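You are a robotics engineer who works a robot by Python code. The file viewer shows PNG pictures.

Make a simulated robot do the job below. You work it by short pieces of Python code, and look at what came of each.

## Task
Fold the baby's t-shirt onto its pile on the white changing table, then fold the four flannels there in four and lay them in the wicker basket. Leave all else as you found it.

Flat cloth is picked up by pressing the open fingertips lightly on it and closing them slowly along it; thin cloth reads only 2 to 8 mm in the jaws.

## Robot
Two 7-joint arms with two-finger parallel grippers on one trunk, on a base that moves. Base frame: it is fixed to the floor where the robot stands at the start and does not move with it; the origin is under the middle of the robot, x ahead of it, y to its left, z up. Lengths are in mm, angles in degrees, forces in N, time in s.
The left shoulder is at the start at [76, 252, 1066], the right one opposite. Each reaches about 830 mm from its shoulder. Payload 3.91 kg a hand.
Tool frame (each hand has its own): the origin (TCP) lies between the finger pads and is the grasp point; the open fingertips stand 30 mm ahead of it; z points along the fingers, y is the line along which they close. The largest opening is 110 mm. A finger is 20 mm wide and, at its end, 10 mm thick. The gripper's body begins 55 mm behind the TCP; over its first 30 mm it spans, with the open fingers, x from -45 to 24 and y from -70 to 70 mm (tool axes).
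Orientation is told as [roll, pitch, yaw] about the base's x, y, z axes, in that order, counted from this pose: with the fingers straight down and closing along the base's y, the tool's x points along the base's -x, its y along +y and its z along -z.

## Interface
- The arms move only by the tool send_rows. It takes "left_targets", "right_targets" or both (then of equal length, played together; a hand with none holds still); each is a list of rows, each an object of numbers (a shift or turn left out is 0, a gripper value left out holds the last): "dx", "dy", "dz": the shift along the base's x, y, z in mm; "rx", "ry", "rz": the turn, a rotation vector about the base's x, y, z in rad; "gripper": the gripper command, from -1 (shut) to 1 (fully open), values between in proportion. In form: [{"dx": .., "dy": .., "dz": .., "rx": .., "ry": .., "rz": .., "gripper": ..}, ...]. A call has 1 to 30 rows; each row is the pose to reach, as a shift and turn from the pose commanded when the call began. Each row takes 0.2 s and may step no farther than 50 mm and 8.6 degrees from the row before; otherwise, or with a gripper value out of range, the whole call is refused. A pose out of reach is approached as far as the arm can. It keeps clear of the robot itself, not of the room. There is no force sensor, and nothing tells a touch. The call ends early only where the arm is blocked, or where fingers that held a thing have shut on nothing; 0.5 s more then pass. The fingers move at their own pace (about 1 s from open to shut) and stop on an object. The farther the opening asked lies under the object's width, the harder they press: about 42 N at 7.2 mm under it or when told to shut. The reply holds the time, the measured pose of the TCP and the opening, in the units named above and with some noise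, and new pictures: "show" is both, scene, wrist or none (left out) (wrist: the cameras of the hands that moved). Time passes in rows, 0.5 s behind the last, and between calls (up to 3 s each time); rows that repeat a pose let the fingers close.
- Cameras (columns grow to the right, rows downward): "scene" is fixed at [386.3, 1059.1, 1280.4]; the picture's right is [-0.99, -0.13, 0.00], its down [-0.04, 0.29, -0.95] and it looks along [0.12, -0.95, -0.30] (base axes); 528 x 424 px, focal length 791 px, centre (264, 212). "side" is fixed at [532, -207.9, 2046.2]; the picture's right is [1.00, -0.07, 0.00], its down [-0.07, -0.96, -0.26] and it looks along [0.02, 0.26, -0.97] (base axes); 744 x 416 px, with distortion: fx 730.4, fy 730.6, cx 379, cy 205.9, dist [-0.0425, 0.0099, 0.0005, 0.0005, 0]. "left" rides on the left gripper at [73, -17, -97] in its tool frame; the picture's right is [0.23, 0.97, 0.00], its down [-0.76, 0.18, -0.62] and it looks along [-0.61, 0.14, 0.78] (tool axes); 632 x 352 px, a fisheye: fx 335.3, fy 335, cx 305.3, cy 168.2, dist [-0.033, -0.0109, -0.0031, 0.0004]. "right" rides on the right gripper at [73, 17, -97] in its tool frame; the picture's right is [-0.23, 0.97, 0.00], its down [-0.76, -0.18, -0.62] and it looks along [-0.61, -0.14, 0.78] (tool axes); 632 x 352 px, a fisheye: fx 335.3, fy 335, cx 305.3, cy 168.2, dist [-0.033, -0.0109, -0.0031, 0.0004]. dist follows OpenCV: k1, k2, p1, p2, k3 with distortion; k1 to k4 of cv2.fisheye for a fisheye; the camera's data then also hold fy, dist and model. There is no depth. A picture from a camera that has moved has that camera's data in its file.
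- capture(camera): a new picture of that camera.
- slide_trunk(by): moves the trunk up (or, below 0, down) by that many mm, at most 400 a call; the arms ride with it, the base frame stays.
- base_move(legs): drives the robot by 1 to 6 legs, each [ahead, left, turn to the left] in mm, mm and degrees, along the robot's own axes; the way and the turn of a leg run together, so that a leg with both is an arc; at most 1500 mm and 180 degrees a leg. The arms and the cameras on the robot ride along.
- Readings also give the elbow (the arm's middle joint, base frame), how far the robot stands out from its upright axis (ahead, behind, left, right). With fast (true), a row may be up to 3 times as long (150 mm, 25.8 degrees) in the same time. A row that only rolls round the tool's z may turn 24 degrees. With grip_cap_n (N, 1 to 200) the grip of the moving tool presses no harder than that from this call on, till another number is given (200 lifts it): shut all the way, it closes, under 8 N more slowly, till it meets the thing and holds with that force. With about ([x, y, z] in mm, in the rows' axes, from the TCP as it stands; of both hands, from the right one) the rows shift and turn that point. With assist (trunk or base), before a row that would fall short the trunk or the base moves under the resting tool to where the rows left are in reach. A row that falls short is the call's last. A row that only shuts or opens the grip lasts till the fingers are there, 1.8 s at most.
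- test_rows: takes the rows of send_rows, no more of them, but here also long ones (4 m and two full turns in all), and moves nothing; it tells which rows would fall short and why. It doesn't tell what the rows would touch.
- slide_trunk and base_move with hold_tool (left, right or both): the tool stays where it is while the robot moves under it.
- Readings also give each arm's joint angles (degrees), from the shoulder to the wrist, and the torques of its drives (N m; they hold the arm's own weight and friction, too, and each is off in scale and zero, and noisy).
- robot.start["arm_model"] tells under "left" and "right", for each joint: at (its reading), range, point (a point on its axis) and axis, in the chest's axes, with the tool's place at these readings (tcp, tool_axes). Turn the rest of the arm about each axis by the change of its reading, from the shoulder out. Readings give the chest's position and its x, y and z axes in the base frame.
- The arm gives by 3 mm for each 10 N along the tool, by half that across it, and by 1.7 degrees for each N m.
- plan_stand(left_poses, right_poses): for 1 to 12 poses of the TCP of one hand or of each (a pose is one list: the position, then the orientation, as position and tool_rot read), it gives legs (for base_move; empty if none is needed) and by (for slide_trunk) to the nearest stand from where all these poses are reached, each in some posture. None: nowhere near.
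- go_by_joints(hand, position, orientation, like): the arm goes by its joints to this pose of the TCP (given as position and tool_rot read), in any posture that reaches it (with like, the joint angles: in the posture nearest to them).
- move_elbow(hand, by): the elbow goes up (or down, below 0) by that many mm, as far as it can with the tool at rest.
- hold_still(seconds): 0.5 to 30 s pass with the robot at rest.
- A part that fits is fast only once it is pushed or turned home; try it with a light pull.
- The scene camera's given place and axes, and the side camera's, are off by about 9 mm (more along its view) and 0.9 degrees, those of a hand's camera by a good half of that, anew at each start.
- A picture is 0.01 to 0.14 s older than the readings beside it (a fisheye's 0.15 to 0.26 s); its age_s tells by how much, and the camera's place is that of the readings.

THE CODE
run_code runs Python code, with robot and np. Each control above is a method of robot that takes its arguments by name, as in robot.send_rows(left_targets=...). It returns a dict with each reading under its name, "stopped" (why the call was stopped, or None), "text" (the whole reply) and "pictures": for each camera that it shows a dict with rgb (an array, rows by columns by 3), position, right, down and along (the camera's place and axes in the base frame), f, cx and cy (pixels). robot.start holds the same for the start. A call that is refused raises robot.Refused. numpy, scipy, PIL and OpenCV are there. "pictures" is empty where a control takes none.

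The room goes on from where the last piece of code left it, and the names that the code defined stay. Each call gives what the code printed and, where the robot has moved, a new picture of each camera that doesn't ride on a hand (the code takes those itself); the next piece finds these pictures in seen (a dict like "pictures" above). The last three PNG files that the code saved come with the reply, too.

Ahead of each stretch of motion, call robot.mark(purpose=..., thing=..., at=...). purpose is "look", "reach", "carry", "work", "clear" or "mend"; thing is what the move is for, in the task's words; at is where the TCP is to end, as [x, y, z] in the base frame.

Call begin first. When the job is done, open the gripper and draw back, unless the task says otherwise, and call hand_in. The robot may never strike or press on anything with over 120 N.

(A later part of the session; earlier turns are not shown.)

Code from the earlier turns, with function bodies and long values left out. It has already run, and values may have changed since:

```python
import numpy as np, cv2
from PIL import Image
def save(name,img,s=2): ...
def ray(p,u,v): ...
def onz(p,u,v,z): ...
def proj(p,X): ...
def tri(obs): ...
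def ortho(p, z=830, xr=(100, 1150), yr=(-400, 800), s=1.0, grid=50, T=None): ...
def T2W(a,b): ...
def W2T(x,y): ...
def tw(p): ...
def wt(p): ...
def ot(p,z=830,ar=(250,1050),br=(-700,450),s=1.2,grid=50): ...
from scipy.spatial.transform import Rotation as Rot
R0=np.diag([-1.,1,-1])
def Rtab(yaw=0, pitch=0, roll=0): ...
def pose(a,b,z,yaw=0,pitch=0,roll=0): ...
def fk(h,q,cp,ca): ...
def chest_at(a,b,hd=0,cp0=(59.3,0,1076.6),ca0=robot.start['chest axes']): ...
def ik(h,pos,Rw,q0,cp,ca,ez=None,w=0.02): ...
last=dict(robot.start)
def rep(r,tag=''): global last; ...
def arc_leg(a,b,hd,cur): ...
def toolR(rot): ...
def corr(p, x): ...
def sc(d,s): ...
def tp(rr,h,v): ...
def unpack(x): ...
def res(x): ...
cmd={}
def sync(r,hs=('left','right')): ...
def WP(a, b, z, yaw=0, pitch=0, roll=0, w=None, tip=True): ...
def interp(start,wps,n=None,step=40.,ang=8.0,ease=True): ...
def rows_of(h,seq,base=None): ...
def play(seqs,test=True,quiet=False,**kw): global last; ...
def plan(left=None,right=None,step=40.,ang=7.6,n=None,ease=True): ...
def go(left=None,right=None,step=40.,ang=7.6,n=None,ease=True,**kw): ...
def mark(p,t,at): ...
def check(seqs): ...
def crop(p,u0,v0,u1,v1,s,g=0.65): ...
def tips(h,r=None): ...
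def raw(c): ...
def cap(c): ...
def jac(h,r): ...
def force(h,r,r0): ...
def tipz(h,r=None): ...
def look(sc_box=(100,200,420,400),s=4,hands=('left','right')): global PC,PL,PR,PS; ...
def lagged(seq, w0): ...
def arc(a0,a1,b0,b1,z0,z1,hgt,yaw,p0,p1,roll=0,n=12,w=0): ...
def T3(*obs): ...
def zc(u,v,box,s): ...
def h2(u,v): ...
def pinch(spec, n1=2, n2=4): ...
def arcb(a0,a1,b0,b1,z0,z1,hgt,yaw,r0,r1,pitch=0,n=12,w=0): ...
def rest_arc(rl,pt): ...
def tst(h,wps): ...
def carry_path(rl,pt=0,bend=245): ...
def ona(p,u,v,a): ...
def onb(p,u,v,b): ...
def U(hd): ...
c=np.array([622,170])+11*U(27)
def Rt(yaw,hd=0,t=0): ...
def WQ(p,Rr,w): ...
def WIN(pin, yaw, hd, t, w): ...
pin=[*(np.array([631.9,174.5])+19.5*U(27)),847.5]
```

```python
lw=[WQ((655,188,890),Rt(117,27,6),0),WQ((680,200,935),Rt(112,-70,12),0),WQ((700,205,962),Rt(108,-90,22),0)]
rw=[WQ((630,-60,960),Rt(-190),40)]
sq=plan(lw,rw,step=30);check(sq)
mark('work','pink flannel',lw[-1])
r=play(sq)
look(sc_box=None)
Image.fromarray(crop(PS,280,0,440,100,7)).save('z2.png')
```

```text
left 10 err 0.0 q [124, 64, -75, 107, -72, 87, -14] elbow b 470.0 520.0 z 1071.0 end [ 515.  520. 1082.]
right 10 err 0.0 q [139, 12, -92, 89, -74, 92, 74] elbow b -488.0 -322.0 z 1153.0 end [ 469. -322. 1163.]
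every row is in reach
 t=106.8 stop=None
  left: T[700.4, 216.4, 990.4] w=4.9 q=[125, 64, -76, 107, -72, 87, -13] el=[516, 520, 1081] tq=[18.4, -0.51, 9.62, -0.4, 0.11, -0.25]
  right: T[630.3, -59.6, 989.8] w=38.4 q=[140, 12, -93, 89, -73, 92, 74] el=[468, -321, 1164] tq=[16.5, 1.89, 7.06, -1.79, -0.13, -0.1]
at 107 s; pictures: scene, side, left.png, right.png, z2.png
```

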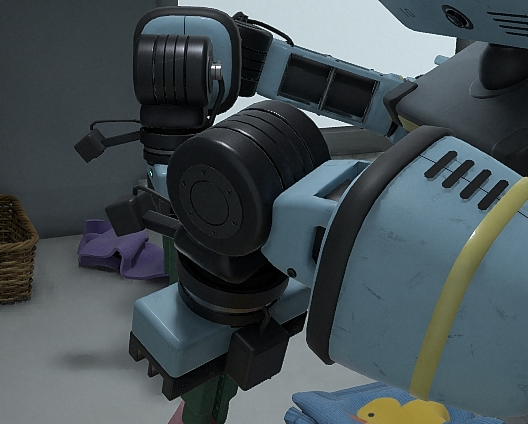

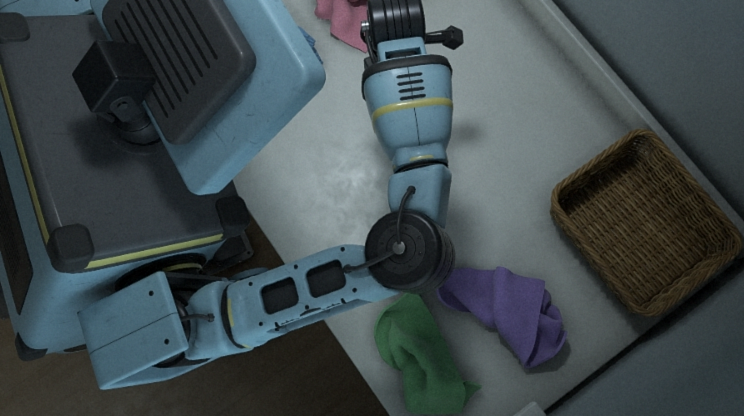

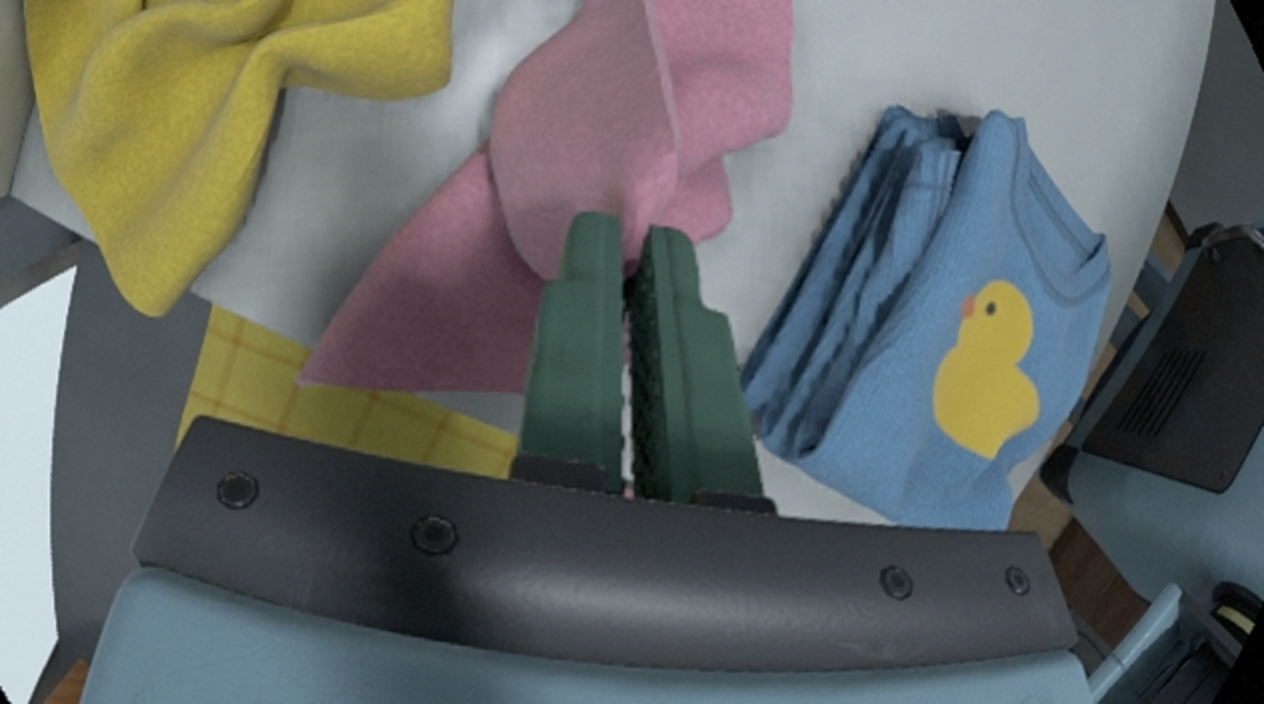

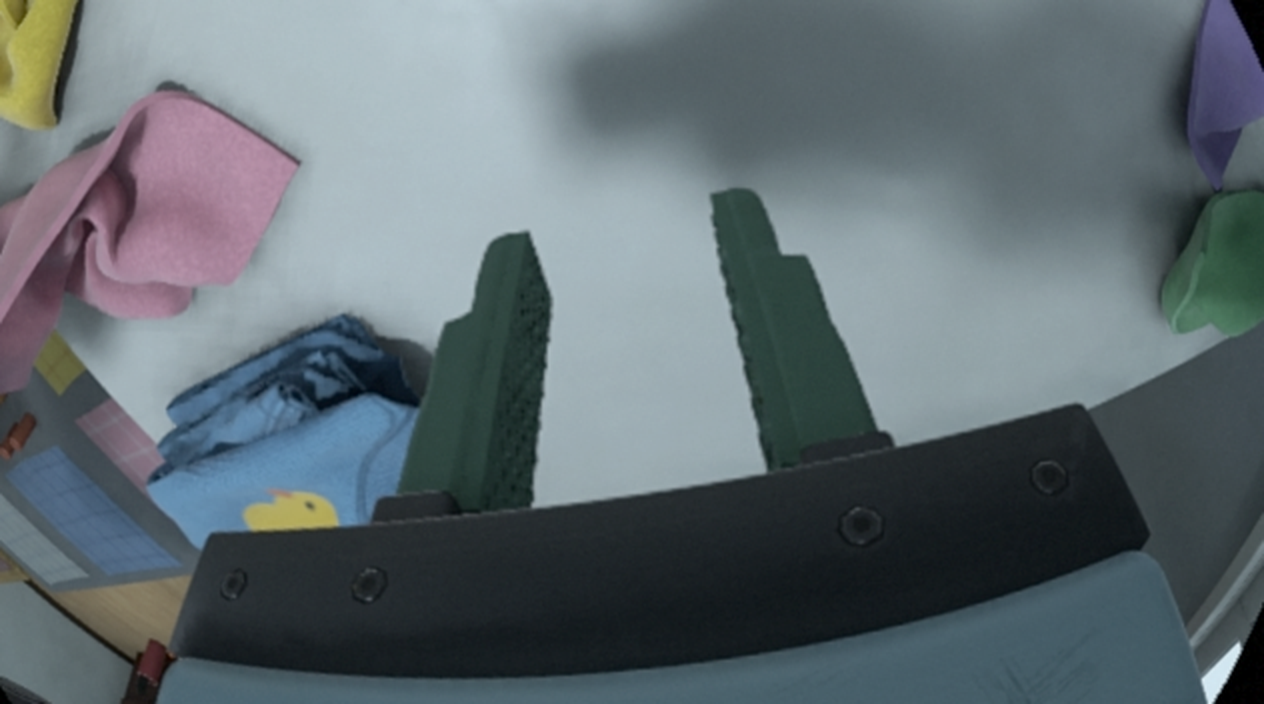

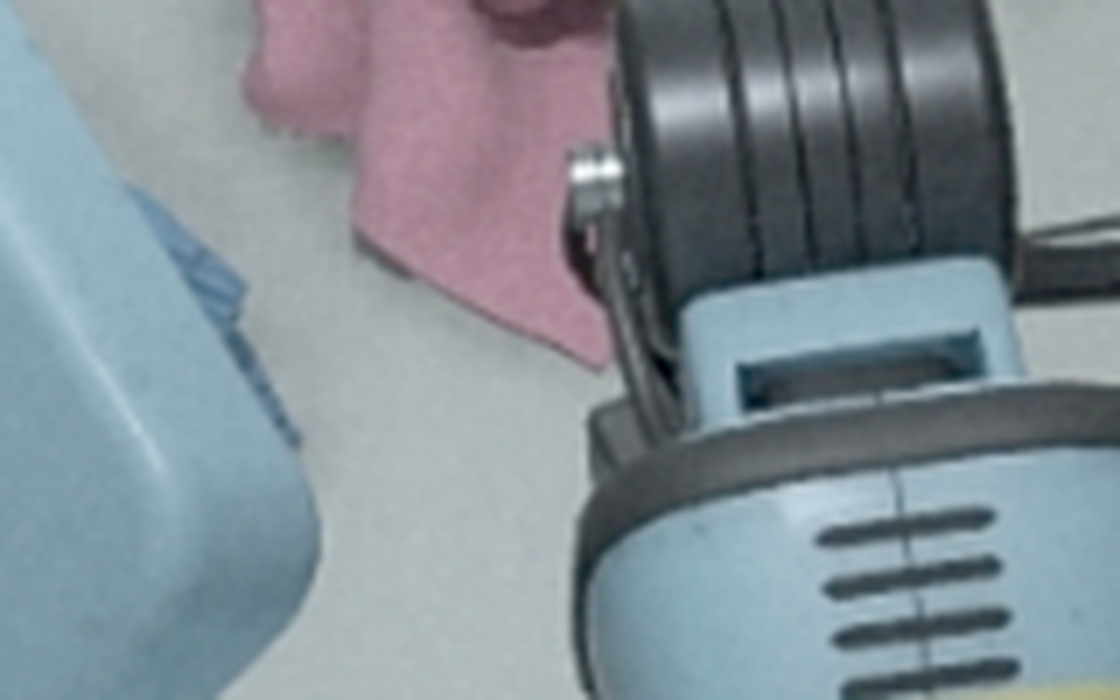

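```python
def Z(p,u,v,z=844): return wt(onz(p,*h2(u,v),z))
A_=Z(PR,301,162);e1=Z(PR,190,95);e2=Z(PR,236,280)
def hdg(p,q): return float(np.degrees(np.arctan2(q[1]-p[1],q[0]-p[0])))
print(A_.round(1),e1.round(),e2.round(),hdg(A_,e1),hdg(A_,e2))
hd=(hdg(A_,e1)+hdg(A_,e2))/2;yaw=hd-270
pin=[*(A_[:2]+30*U(hd)),843]
rw=[WIN([pin[0]-5,pin[1]-25,905],yaw,hd,5,38),WIN([pin[0],pin[1],862],yaw,hd,5,38)]
sq=plan(None,rw,step=30);check(sq);tst('right',rw+[WIN(pin,yaw,hd,5,38),WIN(pin,yaw,hd,5,0)])
def body_pts(h,wp):
    p,Rr,w=wp;M=Rr.as_matrix()@R0;sy=-17 if h=='left' else 17
    B=[(0,0,30,12),(0,0,0,14),(0,0,-30,16),(0,50,-70,30),(0,-50,-70,30),(0,0,-70,32),(-30,0,-75,25),(0,0,-120,45),(0,0,-190,65),(73,sy,-100,24),(45,sy/2,-125,14)]
    return [(tw(p)+M@np.array(b[:3]),b[3]) for b in B]
def gap(wl,wr): return min(np.linalg.norm(p-q)-r1_-r2_ for p,r1_ in body_pts('left',wl) for q,r2_ in body_pts('right',wr))
print(gap(cmd['left'],WIN(pin,yaw,hd,5,0)))
```

```text
[659.9  72.5 844. ] [715. 102. 844.] [628. 145. 844.] 28.525339118567558 114.14540891709888
right 7 err 0.0 q [130, -10, -98, 69, -79, 79, 83] elbow b -302.0 -200.0 z 1105.0 end [ 500. -200. 1105.]
every row is in reach
right every row is in reach
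29.51513653104284
at 107 s; pictures: scene, side
```

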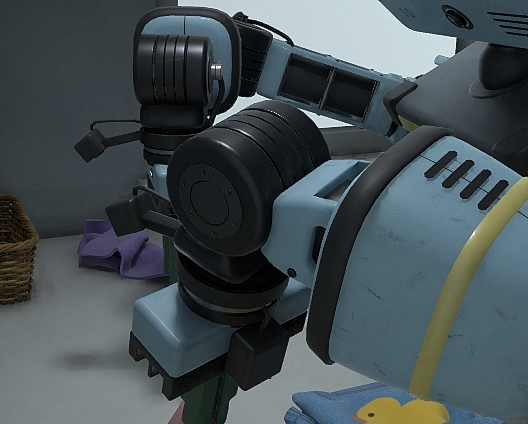

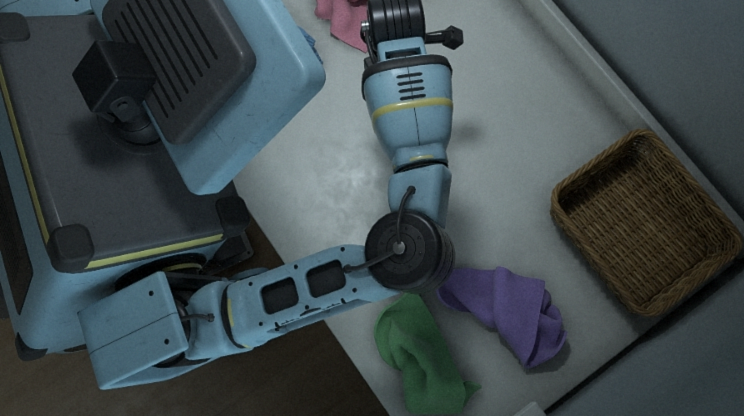

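```python
mark('reach','pink flannel',WIN(pin,yaw,hd,5,0))
s1=plan(None,rw+[WIN(pin,yaw,hd,5,38)],step=26)['right']
r=play({'right':s1});print(tipz('right'),tips('right'))
P0=cap('right');Image.fromarray(crop(P0,150,30,480,260,3.5)).save('z2.png')
r=play({'right':lagged(interp(cmd['right'],[WIN(pin,yaw,hd,5,0)],6,ease=False),38)});print(tipz('right'))
look(sc_box=None,hands=('right',))
```

```text
t=108.8 stop=None
  left: T[699.9, 216.3, 990.6] w=4.9 q=[125, 64, -76, 107, -72, 87, -13] el=[516, 520, 1081] tq=[17.91, 0.11, 10.04, -0.22, 0.21, -0.23]
  right: T[662.6, 80.8, 872.4] w=38.4 q=[128, -10, -98, 69, -81, 78, 83] el=[502, -200, 1093] tq=[15.73, 1.59, 5.01, -0.5, -0.18, -0.07]
842.5096411142728 [array([671. , 106.1, 844.6]), array([655.7,  60.4, 840.4])]
 t=110.6 stop=None
  left: T[699.8, 216.3, 990.5] w=4.9 q=[125, 64, -76, 107, -72, 87, -13] el=[516, 520, 1081] tq=[18.49, -0.52, 9.52, -0.61, 0.23, -0.27]
  right: T[668.1, 96.1, 873.6] w=2.7 q=[127, -13, -98, 65, -81, 79, 82] el=[501, -182, 1091] tq=[15.89, 1.27, 5.3, -0.21, 0.0, -0.12]
843.7284410433308
at 111 s; pictures: scene, side, z2.png, right.png
```

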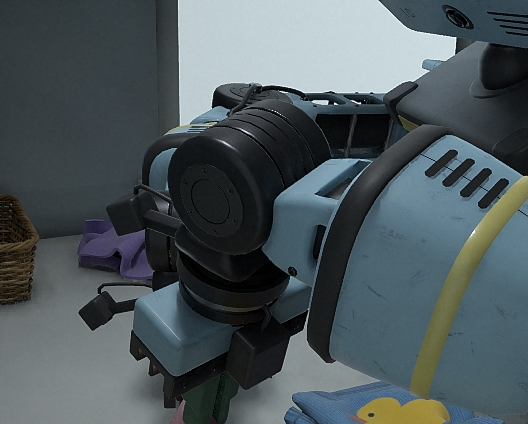

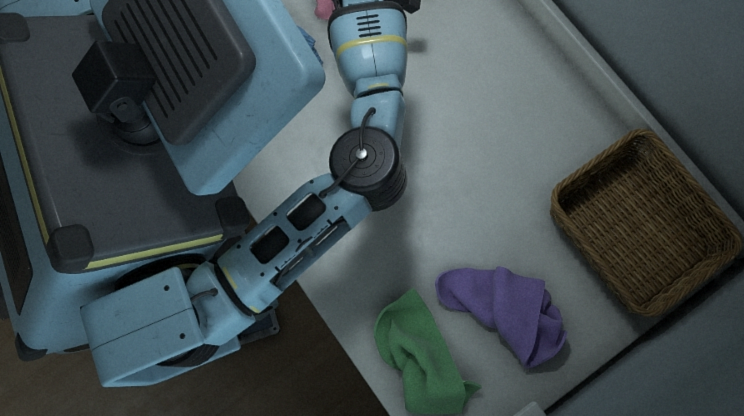

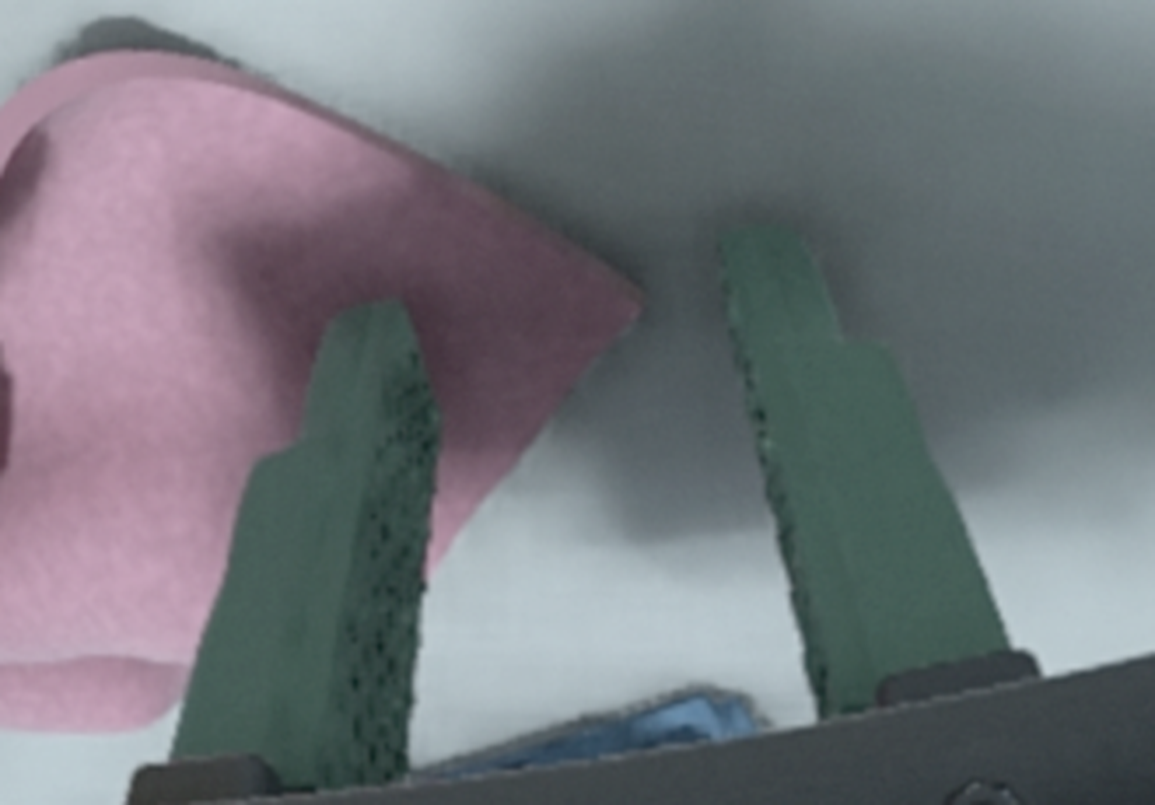

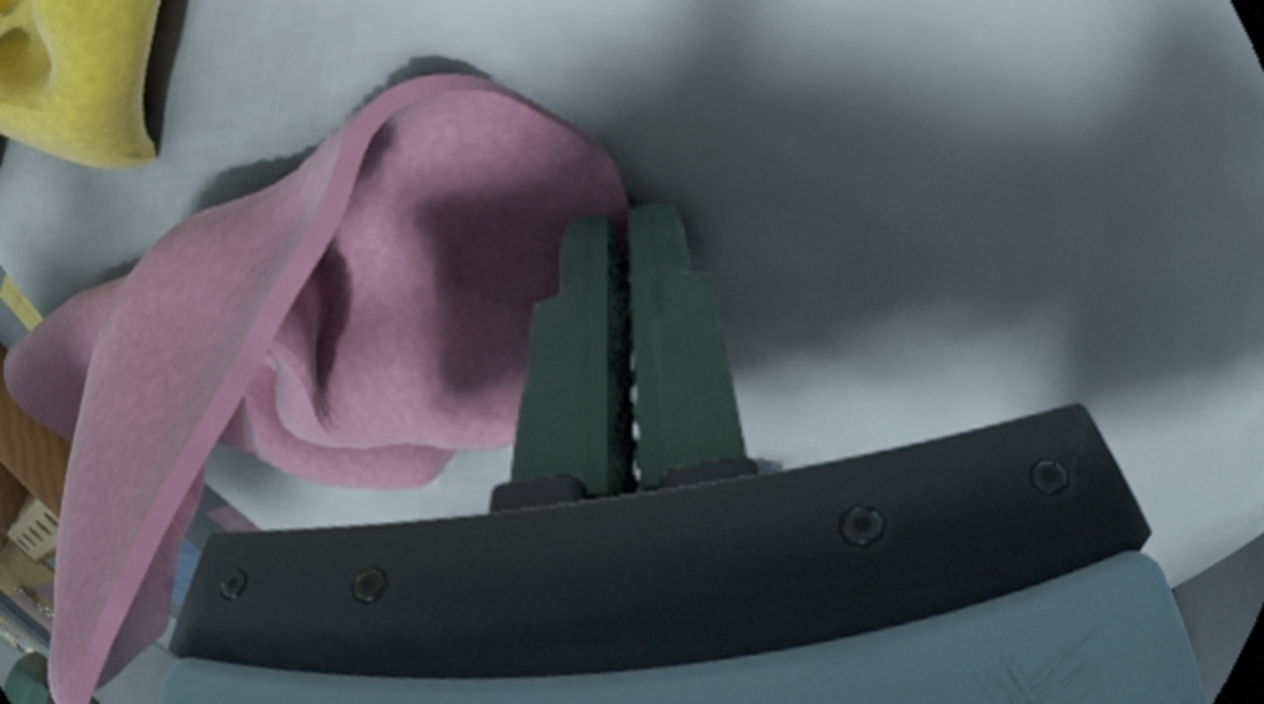

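```python
lw=[WQ((700,200,975),Rt(106,-90,22),0),WQ((690,140,1050),Rt(98,-90,22),0),WQ((660,-20,1110),Rt(90,-90,20),0)]
rw=[WQ((675,85,885),Rt(-185,75,8),0),WQ((682,-5,1010),Rt(-140,85,15),0),WQ((660,-205,1110),Rt(-90,90,20),0)]
sq=plan(lw,rw,step=30);check(sq)
print([round(gap(a,b)) for a,b in zip(sq['left'],sq['right'])])
def tipof(wp): return wt(tw(wp[0])+30*(wp[1].as_matrix()@R0)[:,2])
print([round(float(np.linalg.norm(tipof(a)-tipof(b)))) for a,b in zip(sq['left'],sq['right'])])
```

```text
left 16 err 0.0 q [142, 25, -74, 87, -69, 95, -7] elbow b 324.0 515.0 z 1086.0 end [ 595.  324. 1180.]
right 16 err 0.0 q [137, 27, -69, 71, -68, 108, -48] elbow b -404.0 -190.0 z 1098.0 end [ 426. -404. 1158.]
every row is in reach
[30, 31, 34, 38, 45, 55, 65, 72, 74, 69, 67, 67, 69, 74, 81, 89]
[159, 154, 149, 145, 140, 136, 132, 132, 133, 137, 142, 149, 157, 166, 176, 185]
at 111 s; pictures: scene, side
```

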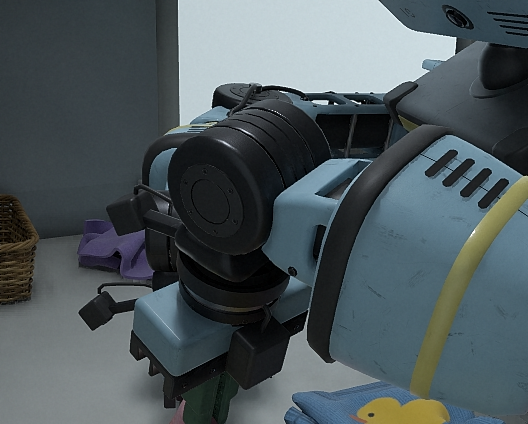

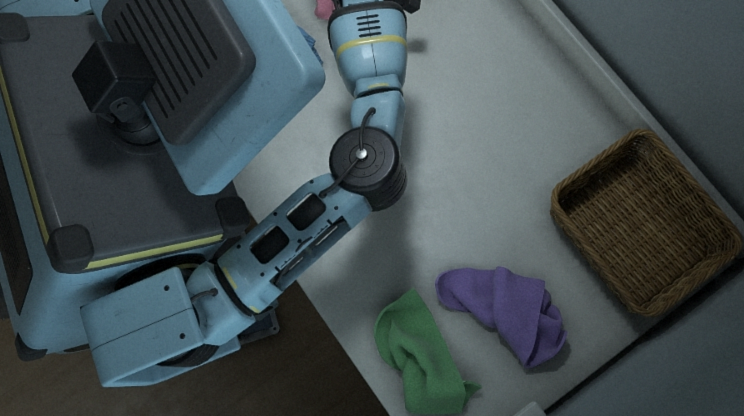

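```python
mark('work','pink flannel',lw[-1])
r=play(sq)
look(sc_box=(0,60,330,424),s=3)
```

```text
t=114.3 stop=None
  left: T[660.3, -9.9, 1138.6] w=4.9 q=[142, 25, -74, 87, -69, 95, -7] el=[595, 324, 1181] tq=[23.18, 0.56, 8.79, -1.47, 0.01, -0.29]
  right: T[660.0, -216.1, 1138.1] w=2.3 q=[140, 28, -74, 71, -65, 106, -50] el=[420, -406, 1169] tq=[17.89, -1.34, 5.83, -1.01, 0.2, -0.15]
at 115 s; pictures: scene, side, left.png, right.png, z1.png
```

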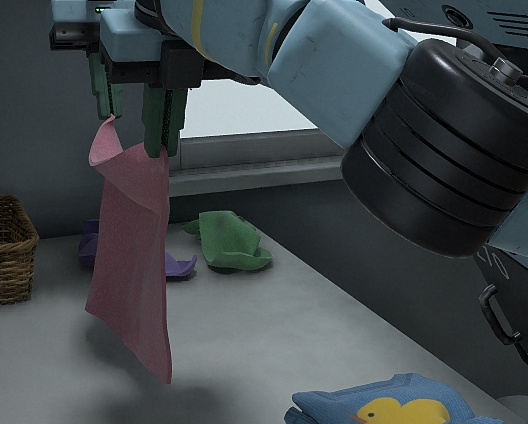

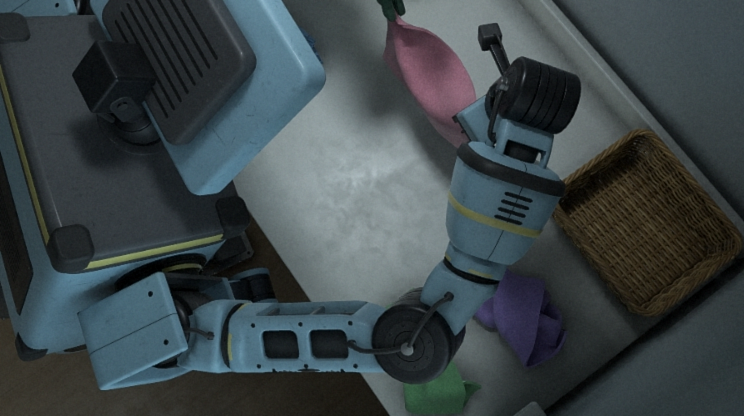

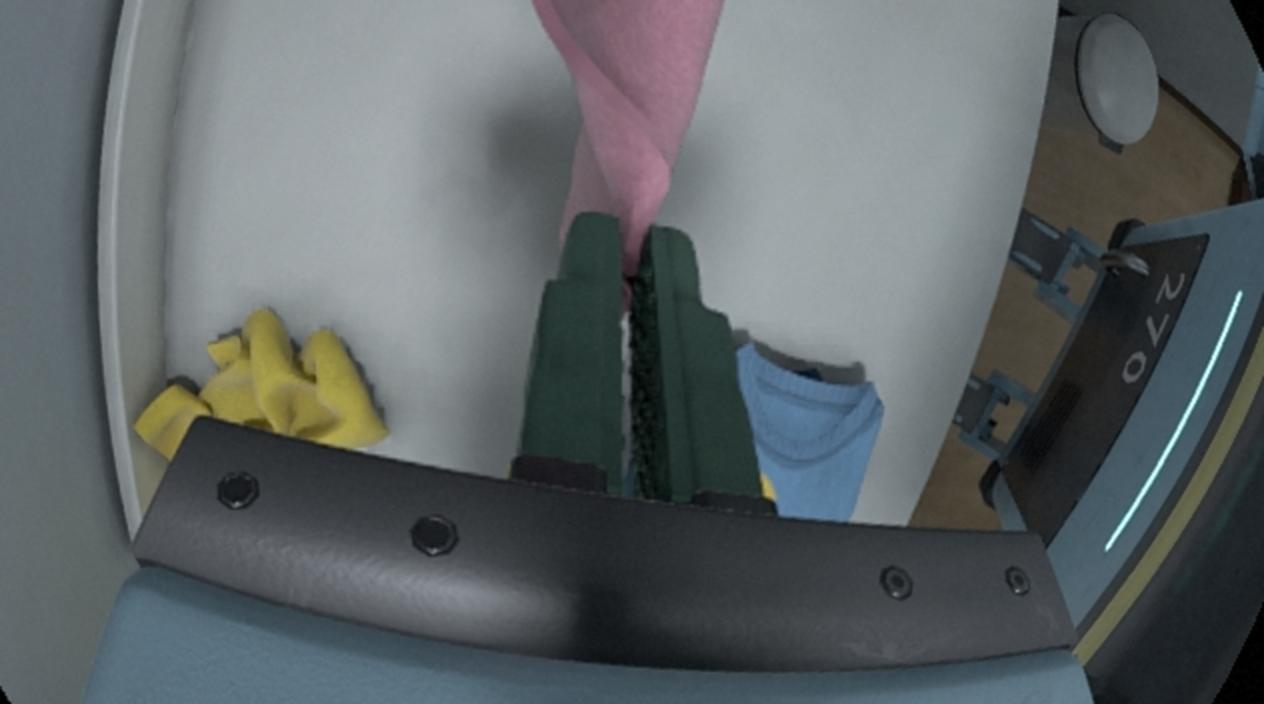

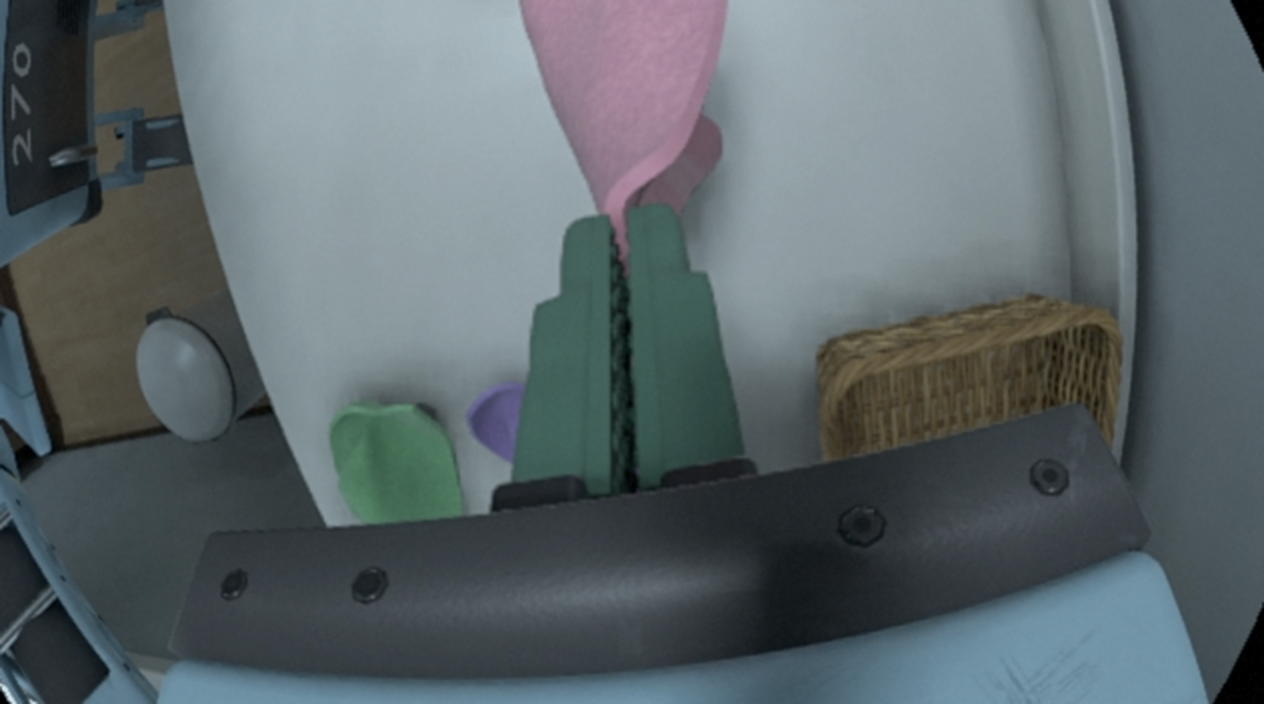

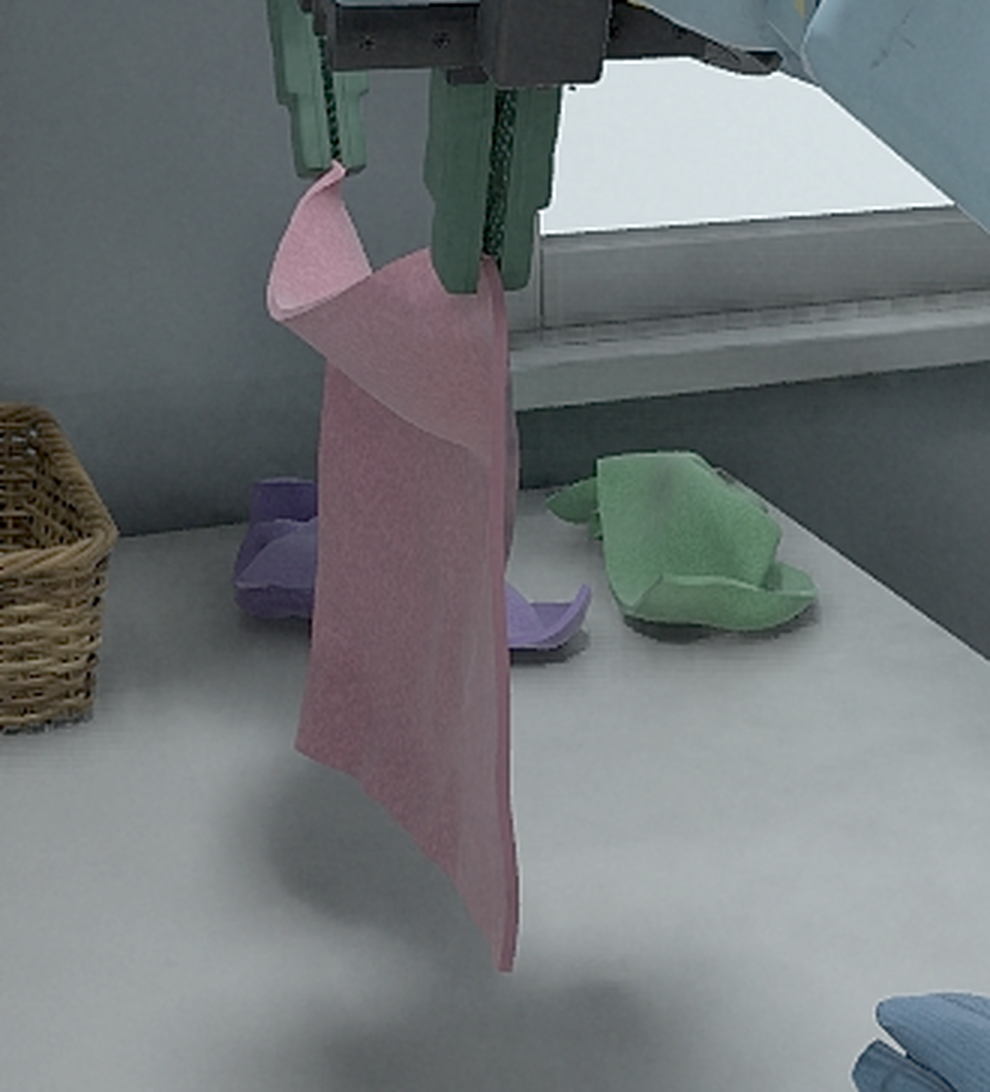

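```python
print('left bottom',[onb(PC,169,382,b).round().tolist() for b in (-20,0,20,40)])
print('right bottom',[onb(PC,85,309,b).round().tolist() for b in (-260,-240,-220,-200)])
print('bulge',onb(PC,90,163,-125).round(), ona(PS,470,80,705).round())
for h in('left','right'): print(h,wt(tp(last,h,(0,0,30))).round(),proj(PC,tp(last,h,(0,0,30))).round(1),proj(PS,tp(last,h,(0,0,30))).round(1))
Image.fromarray(crop(PS,350,0,530,180,6)).save('z2.png')
```

```text
left bottom [[654.0, -20.0, 866.0], [661.0, 0.0, 878.0], [667.0, 20.0, 890.0], [673.0, 40.0, 902.0]]
right bottom [[689.0, -260.0, 854.0], [693.0, -240.0, 863.0], [697.0, -220.0, 872.0], [701.0, -200.0, 881.0]]
bulge [ 702. -125. 1078.] [ 705. -148. 1054.]
left [ 660.  -20. 1110.] [[158.1 150.8]] [[395.8  13.3]]
right [ 660. -206. 1110.] [[110.  116.8]] [[473.5 111.9]]
at 115 s; pictures: z2.png
```

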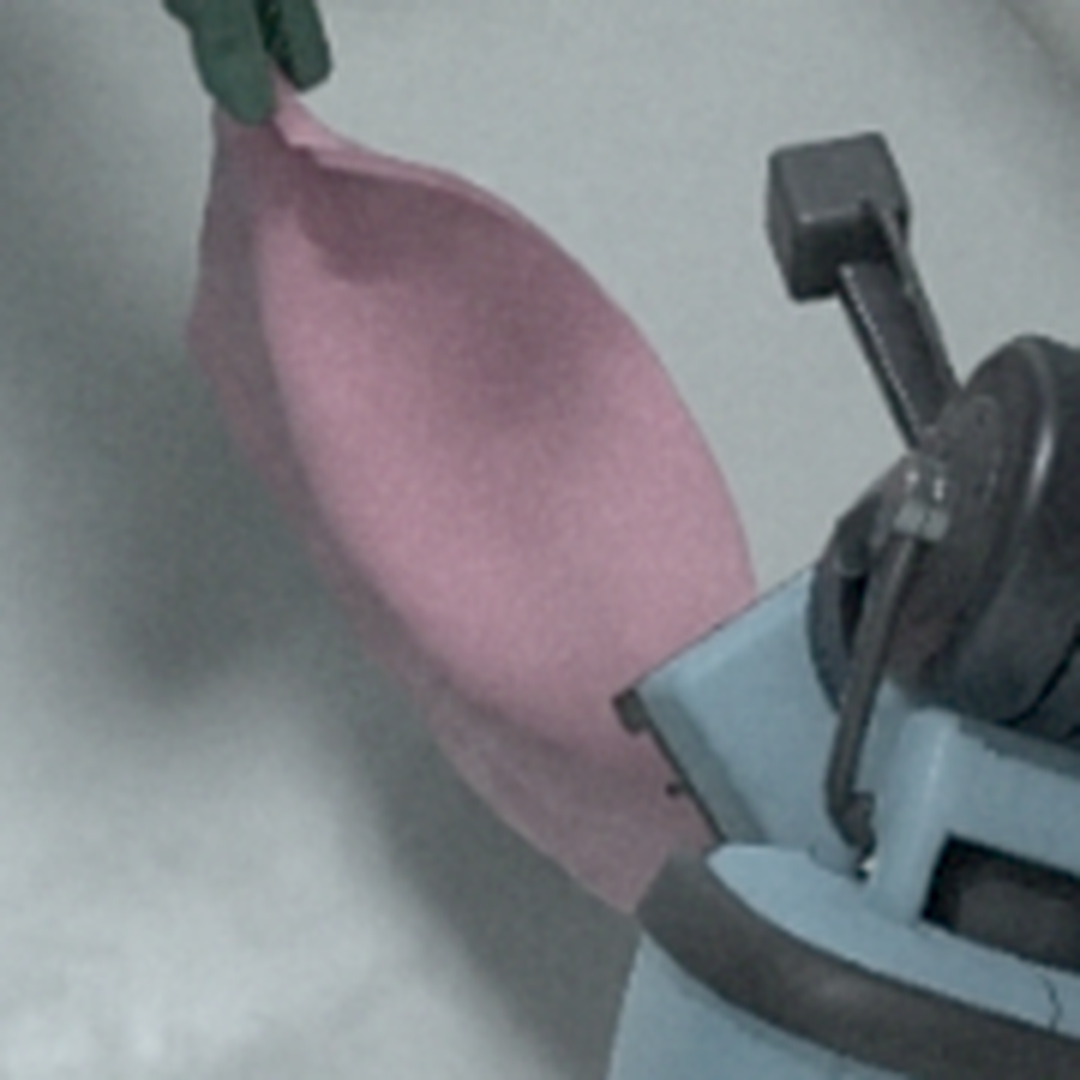

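```python
def pair(a,z,bl,br,dyaw,dh,t,w=0,zr=None,ar=None):
    # both corners: dyaw>0 turns the jaws for cloth lying toward me, dh turns the lean likewise
    return WQ((a,bl,z),Rt(90+dyaw,-90-dh,t),w),WQ((a if ar is None else ar,br,z if zr is None else zr),Rt(-90-dyaw,90+dh,t),w)
K=[pair(590,1108,-12,-222,0,-5,20),pair(520,1096,-8,-226,0,-10,20),pair(540,1065,-8,-226,4,0,20),pair(630,990,-8,-226,12,10,19),pair(720,915,-8,-226,20,18,18)]
sq=plan([k[0] for k in K],[k[1] for k in K],step=24);check(sq)
print(min(round(gap(a,b)) for a,b in zip(sq['left'],sq['right'])))
mark('work','pink flannel',K[-1][0])
r=play(sq)
look(sc_box=(0,150,380,424),s=3.3)
Image.fromarray(ot(PS,z=844,ar=(400,800),br=(-340,100),s=2.4)).save('right.png')
```

```text
left 18 err 0.0 q [126, 28, -85, 85, -77, 82, 1] elbow b 332.0 362.0 z 1087.0 end [ 613.  335. 1087.]
right 18 err 0.0 q [125, 24, -85, 62, -73, 95, -44] elbow b -494.0 -389.0 z 1086.0 end [ 451. -389. 1086.]
left hand would fall short: row 6 (row 6: the arm would meet the robot's body; short by 9.0 mm and 0.0 degrees; another posture of the arm reaches the last pose; with assist the robot looks for a place from which the rows are in reach)
97
TEST: left hand would fall short: row 6 (row 6: the arm would meet the robot's body; short by 9.0 mm and 0.0 degrees; another posture of the arm reaches the last pose; with assist the robot looks for a place from which the rows are in reach)
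Traceback (most recent call last):
  File "code57", line 9, in <module>
    r=play(sq)
  File "code10", line 42, in play
    print('TEST:',t);raise RuntimeError('not in reach')
                     ^^^^^^^^^^^^^^^^^^^^^^^^^^^^^^^^^^
RuntimeError: not in reach
at 118 s; pictures: scene, side
```

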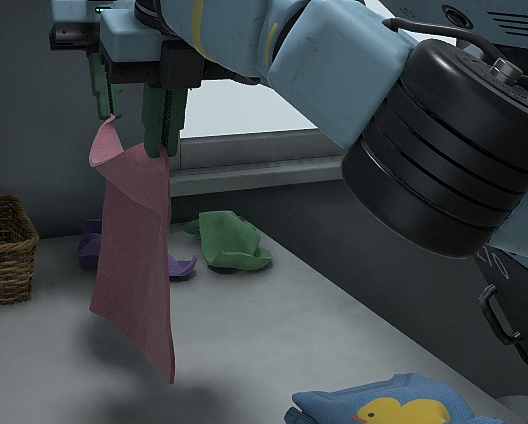

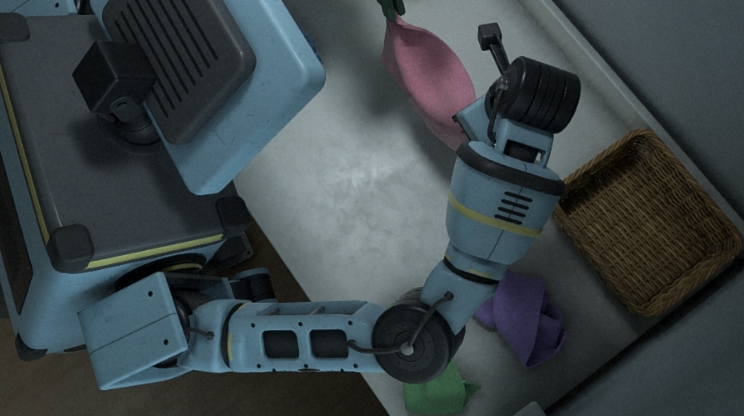

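```python
K=[pair(590,1106,-12,-222,0,5,20),pair(530,1094,-8,-226,0,18,20),pair(550,1062,-8,-226,4,18,20),pair(638,988,-8,-226,12,18,19),pair(725,915,-8,-226,20,18,18)]
sq=plan([k[0] for k in K],[k[1] for k in K],step=24);check(sq)
mark('work','pink flannel',K[-1][0])
r=play(sq)
look(sc_box=(0,150,380,424),s=3.3)
Image.fromarray(ot(PS,z=844,ar=(400,800),br=(-340,100),s=2.4)).save('right.png')
```

```text
left 17 err 0.0 q [126, 28, -85, 84, -76, 82, 0] elbow b 331.0 357.0 z 1087.0 end [ 613.  333. 1087.]
right 17 err 0.0 q [125, 23, -85, 60, -73, 95, -45] elbow b -478.0 -384.0 z 1087.0 end [ 454. -384. 1087.]
every row is in reach
 t=122.0 stop=None
  left: T[728.9, 0.7, 943.6] w=4.9 q=[125, 27, -85, 84, -77, 83, 0] el=[614, 332, 1086] tq=[26.16, 1.22, 10.05, 0.03, 0.1, 0.0]
  right: T[727.9, -235.5, 942.8] w=2.3 q=[126, 23, -87, 60, -71, 94, -45] el=[453, -384, 1091] tq=[20.79, 0.73, 5.98, -0.25, -0.02, -0.07]
at 122 s; pictures: scene, side, left.png, z1.png, right.png
```

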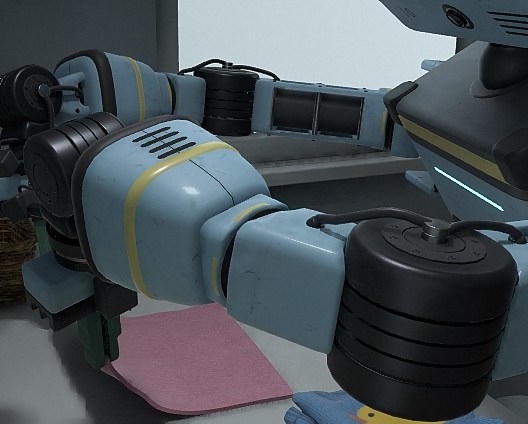

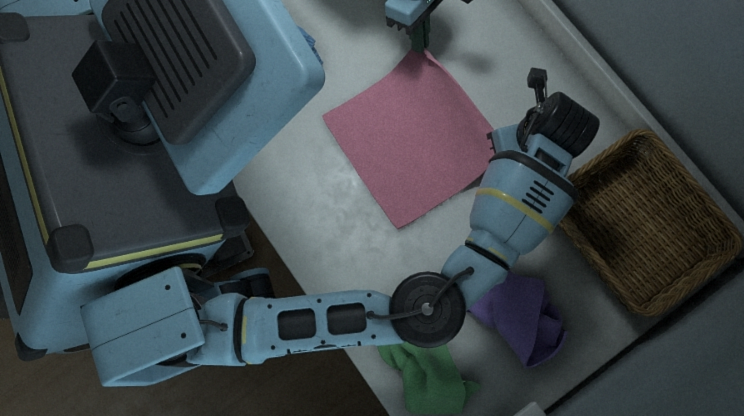

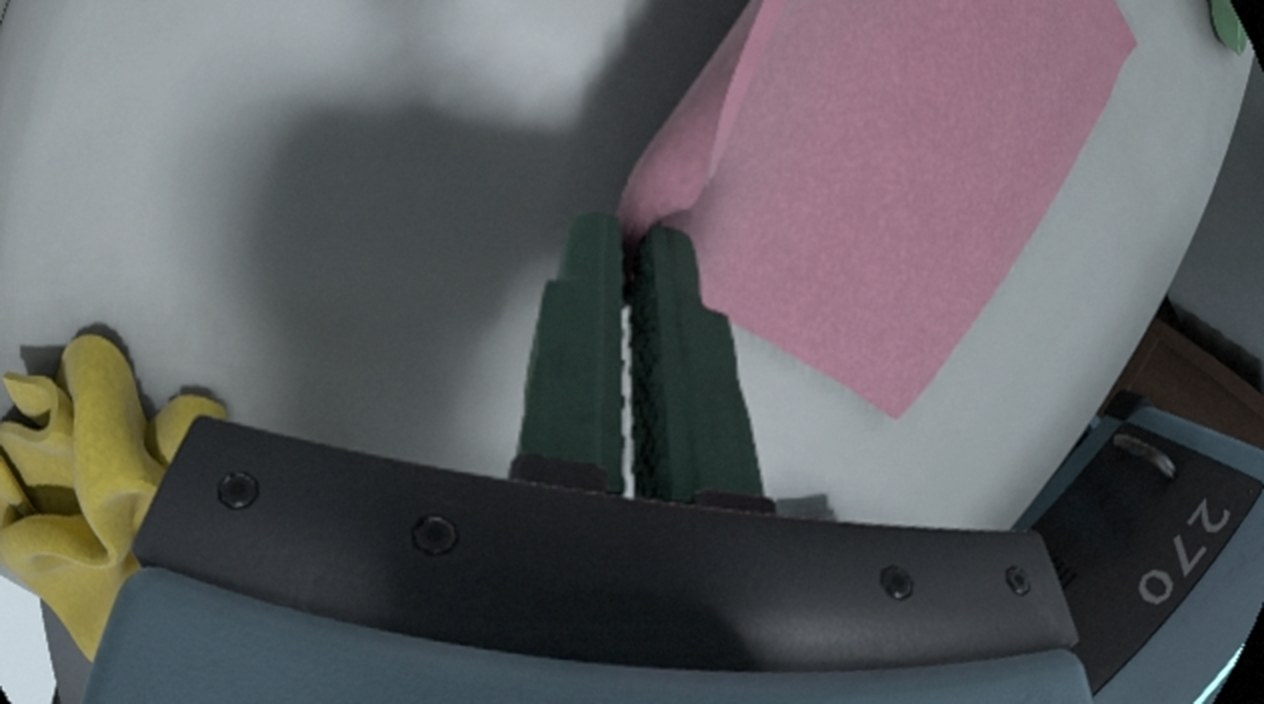

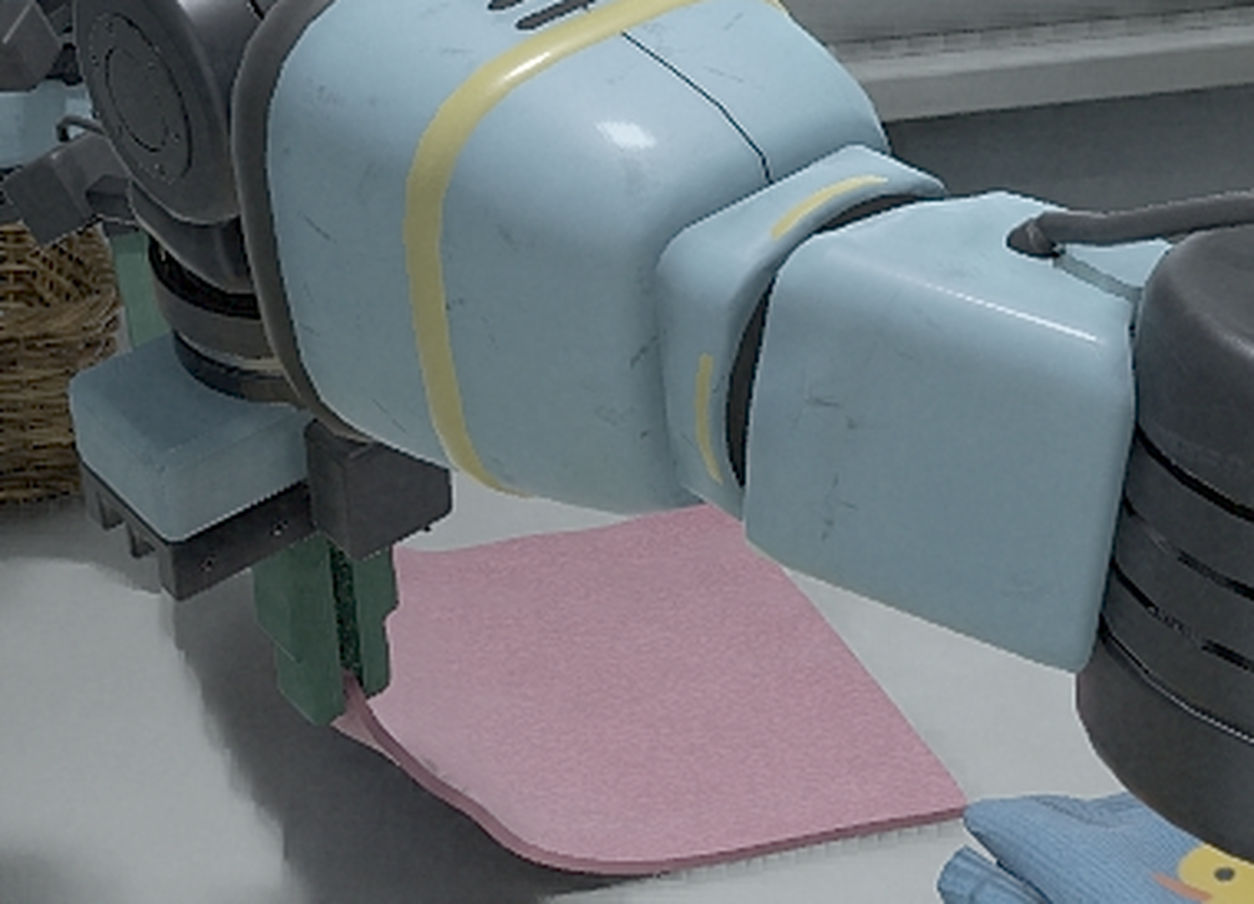

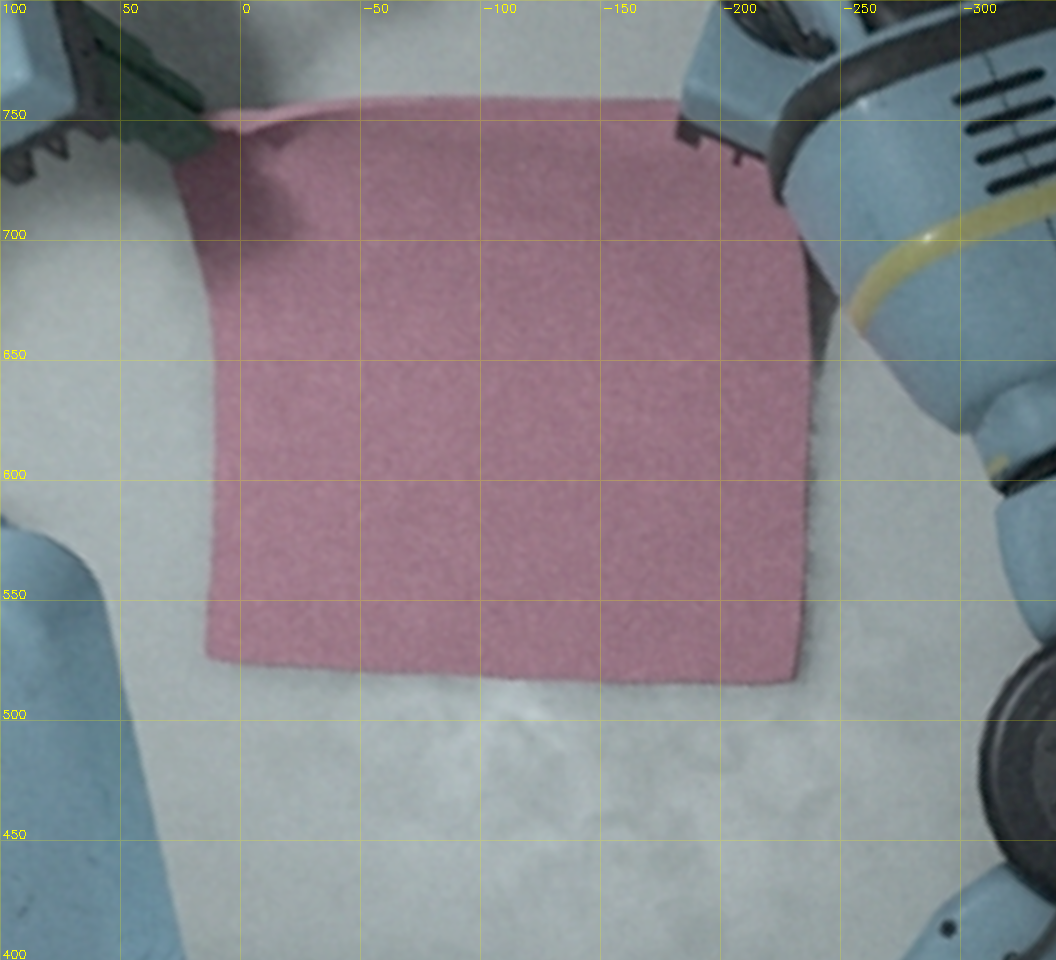

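```python
def P2(al,ar,z,bl,br,dyaw,dh,t,w=0): return pair(al,z,bl,br,dyaw,dh,t,w,ar=ar)
K=[P2(690,688,940,-8,-226,12,5,18),P2(640,634,948,-7,-225,0,-20,20),P2(592,580,928,-6,-225,-12,-38,25),P2(562,545,895,-5,-224,-22,-48,30),P2(550,531,868,-5,-224,-26,-50,32)]
sq=plan([k[0] for k in K],[k[1] for k in K],step=20,ang=6.5);check(sq)
print(min(round(gap(a,b)) for a,b in zip(sq['left'],sq['right'])))
mark('work','pink flannel',K[-1][0])
r=play(sq)
look(sc_box=None)
Image.fromarray(np.hstack([ot(PL,z=844,ar=(470,690),br=(-130,70),s=3,grid=20),ot(PR,z=844,ar=(470,690),br=(-290,-90),s=3,grid=20)])).save('o1.png')
```

```text
left 13 err 0.0 q [127, 28, -97, 140, -123, 82, 13] elbow b 336.0 371.0 z 1090.0 end [ 612.  336. 1090.]
right 13 err 0.0 q [115, 69, -85, 138, -102, 60, -58] elbow b -537.0 -401.0 z 1051.0 end [ 245. -537. 1051.]
every row is in reach
115
 t=125.2 stop=None
  left: T[537.7, 5.1, 893.4] w=3.4 q=[128, 28, -98, 140, -123, 82, 14] el=[613, 335, 1094] tq=[18.55, 1.06, 8.31, 0.28, -0.66, 0.04]
  right: T[518.9, -233.9, 893.1] w=2.3 q=[116, 68, -86, 138, -102, 60, -57] el=[245, -536, 1052] tq=[10.15, 0.68, 6.12, 0.73, -0.13, -0.42]
at 125 s; pictures: scene, side, left.png, right.png, o1.png
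```

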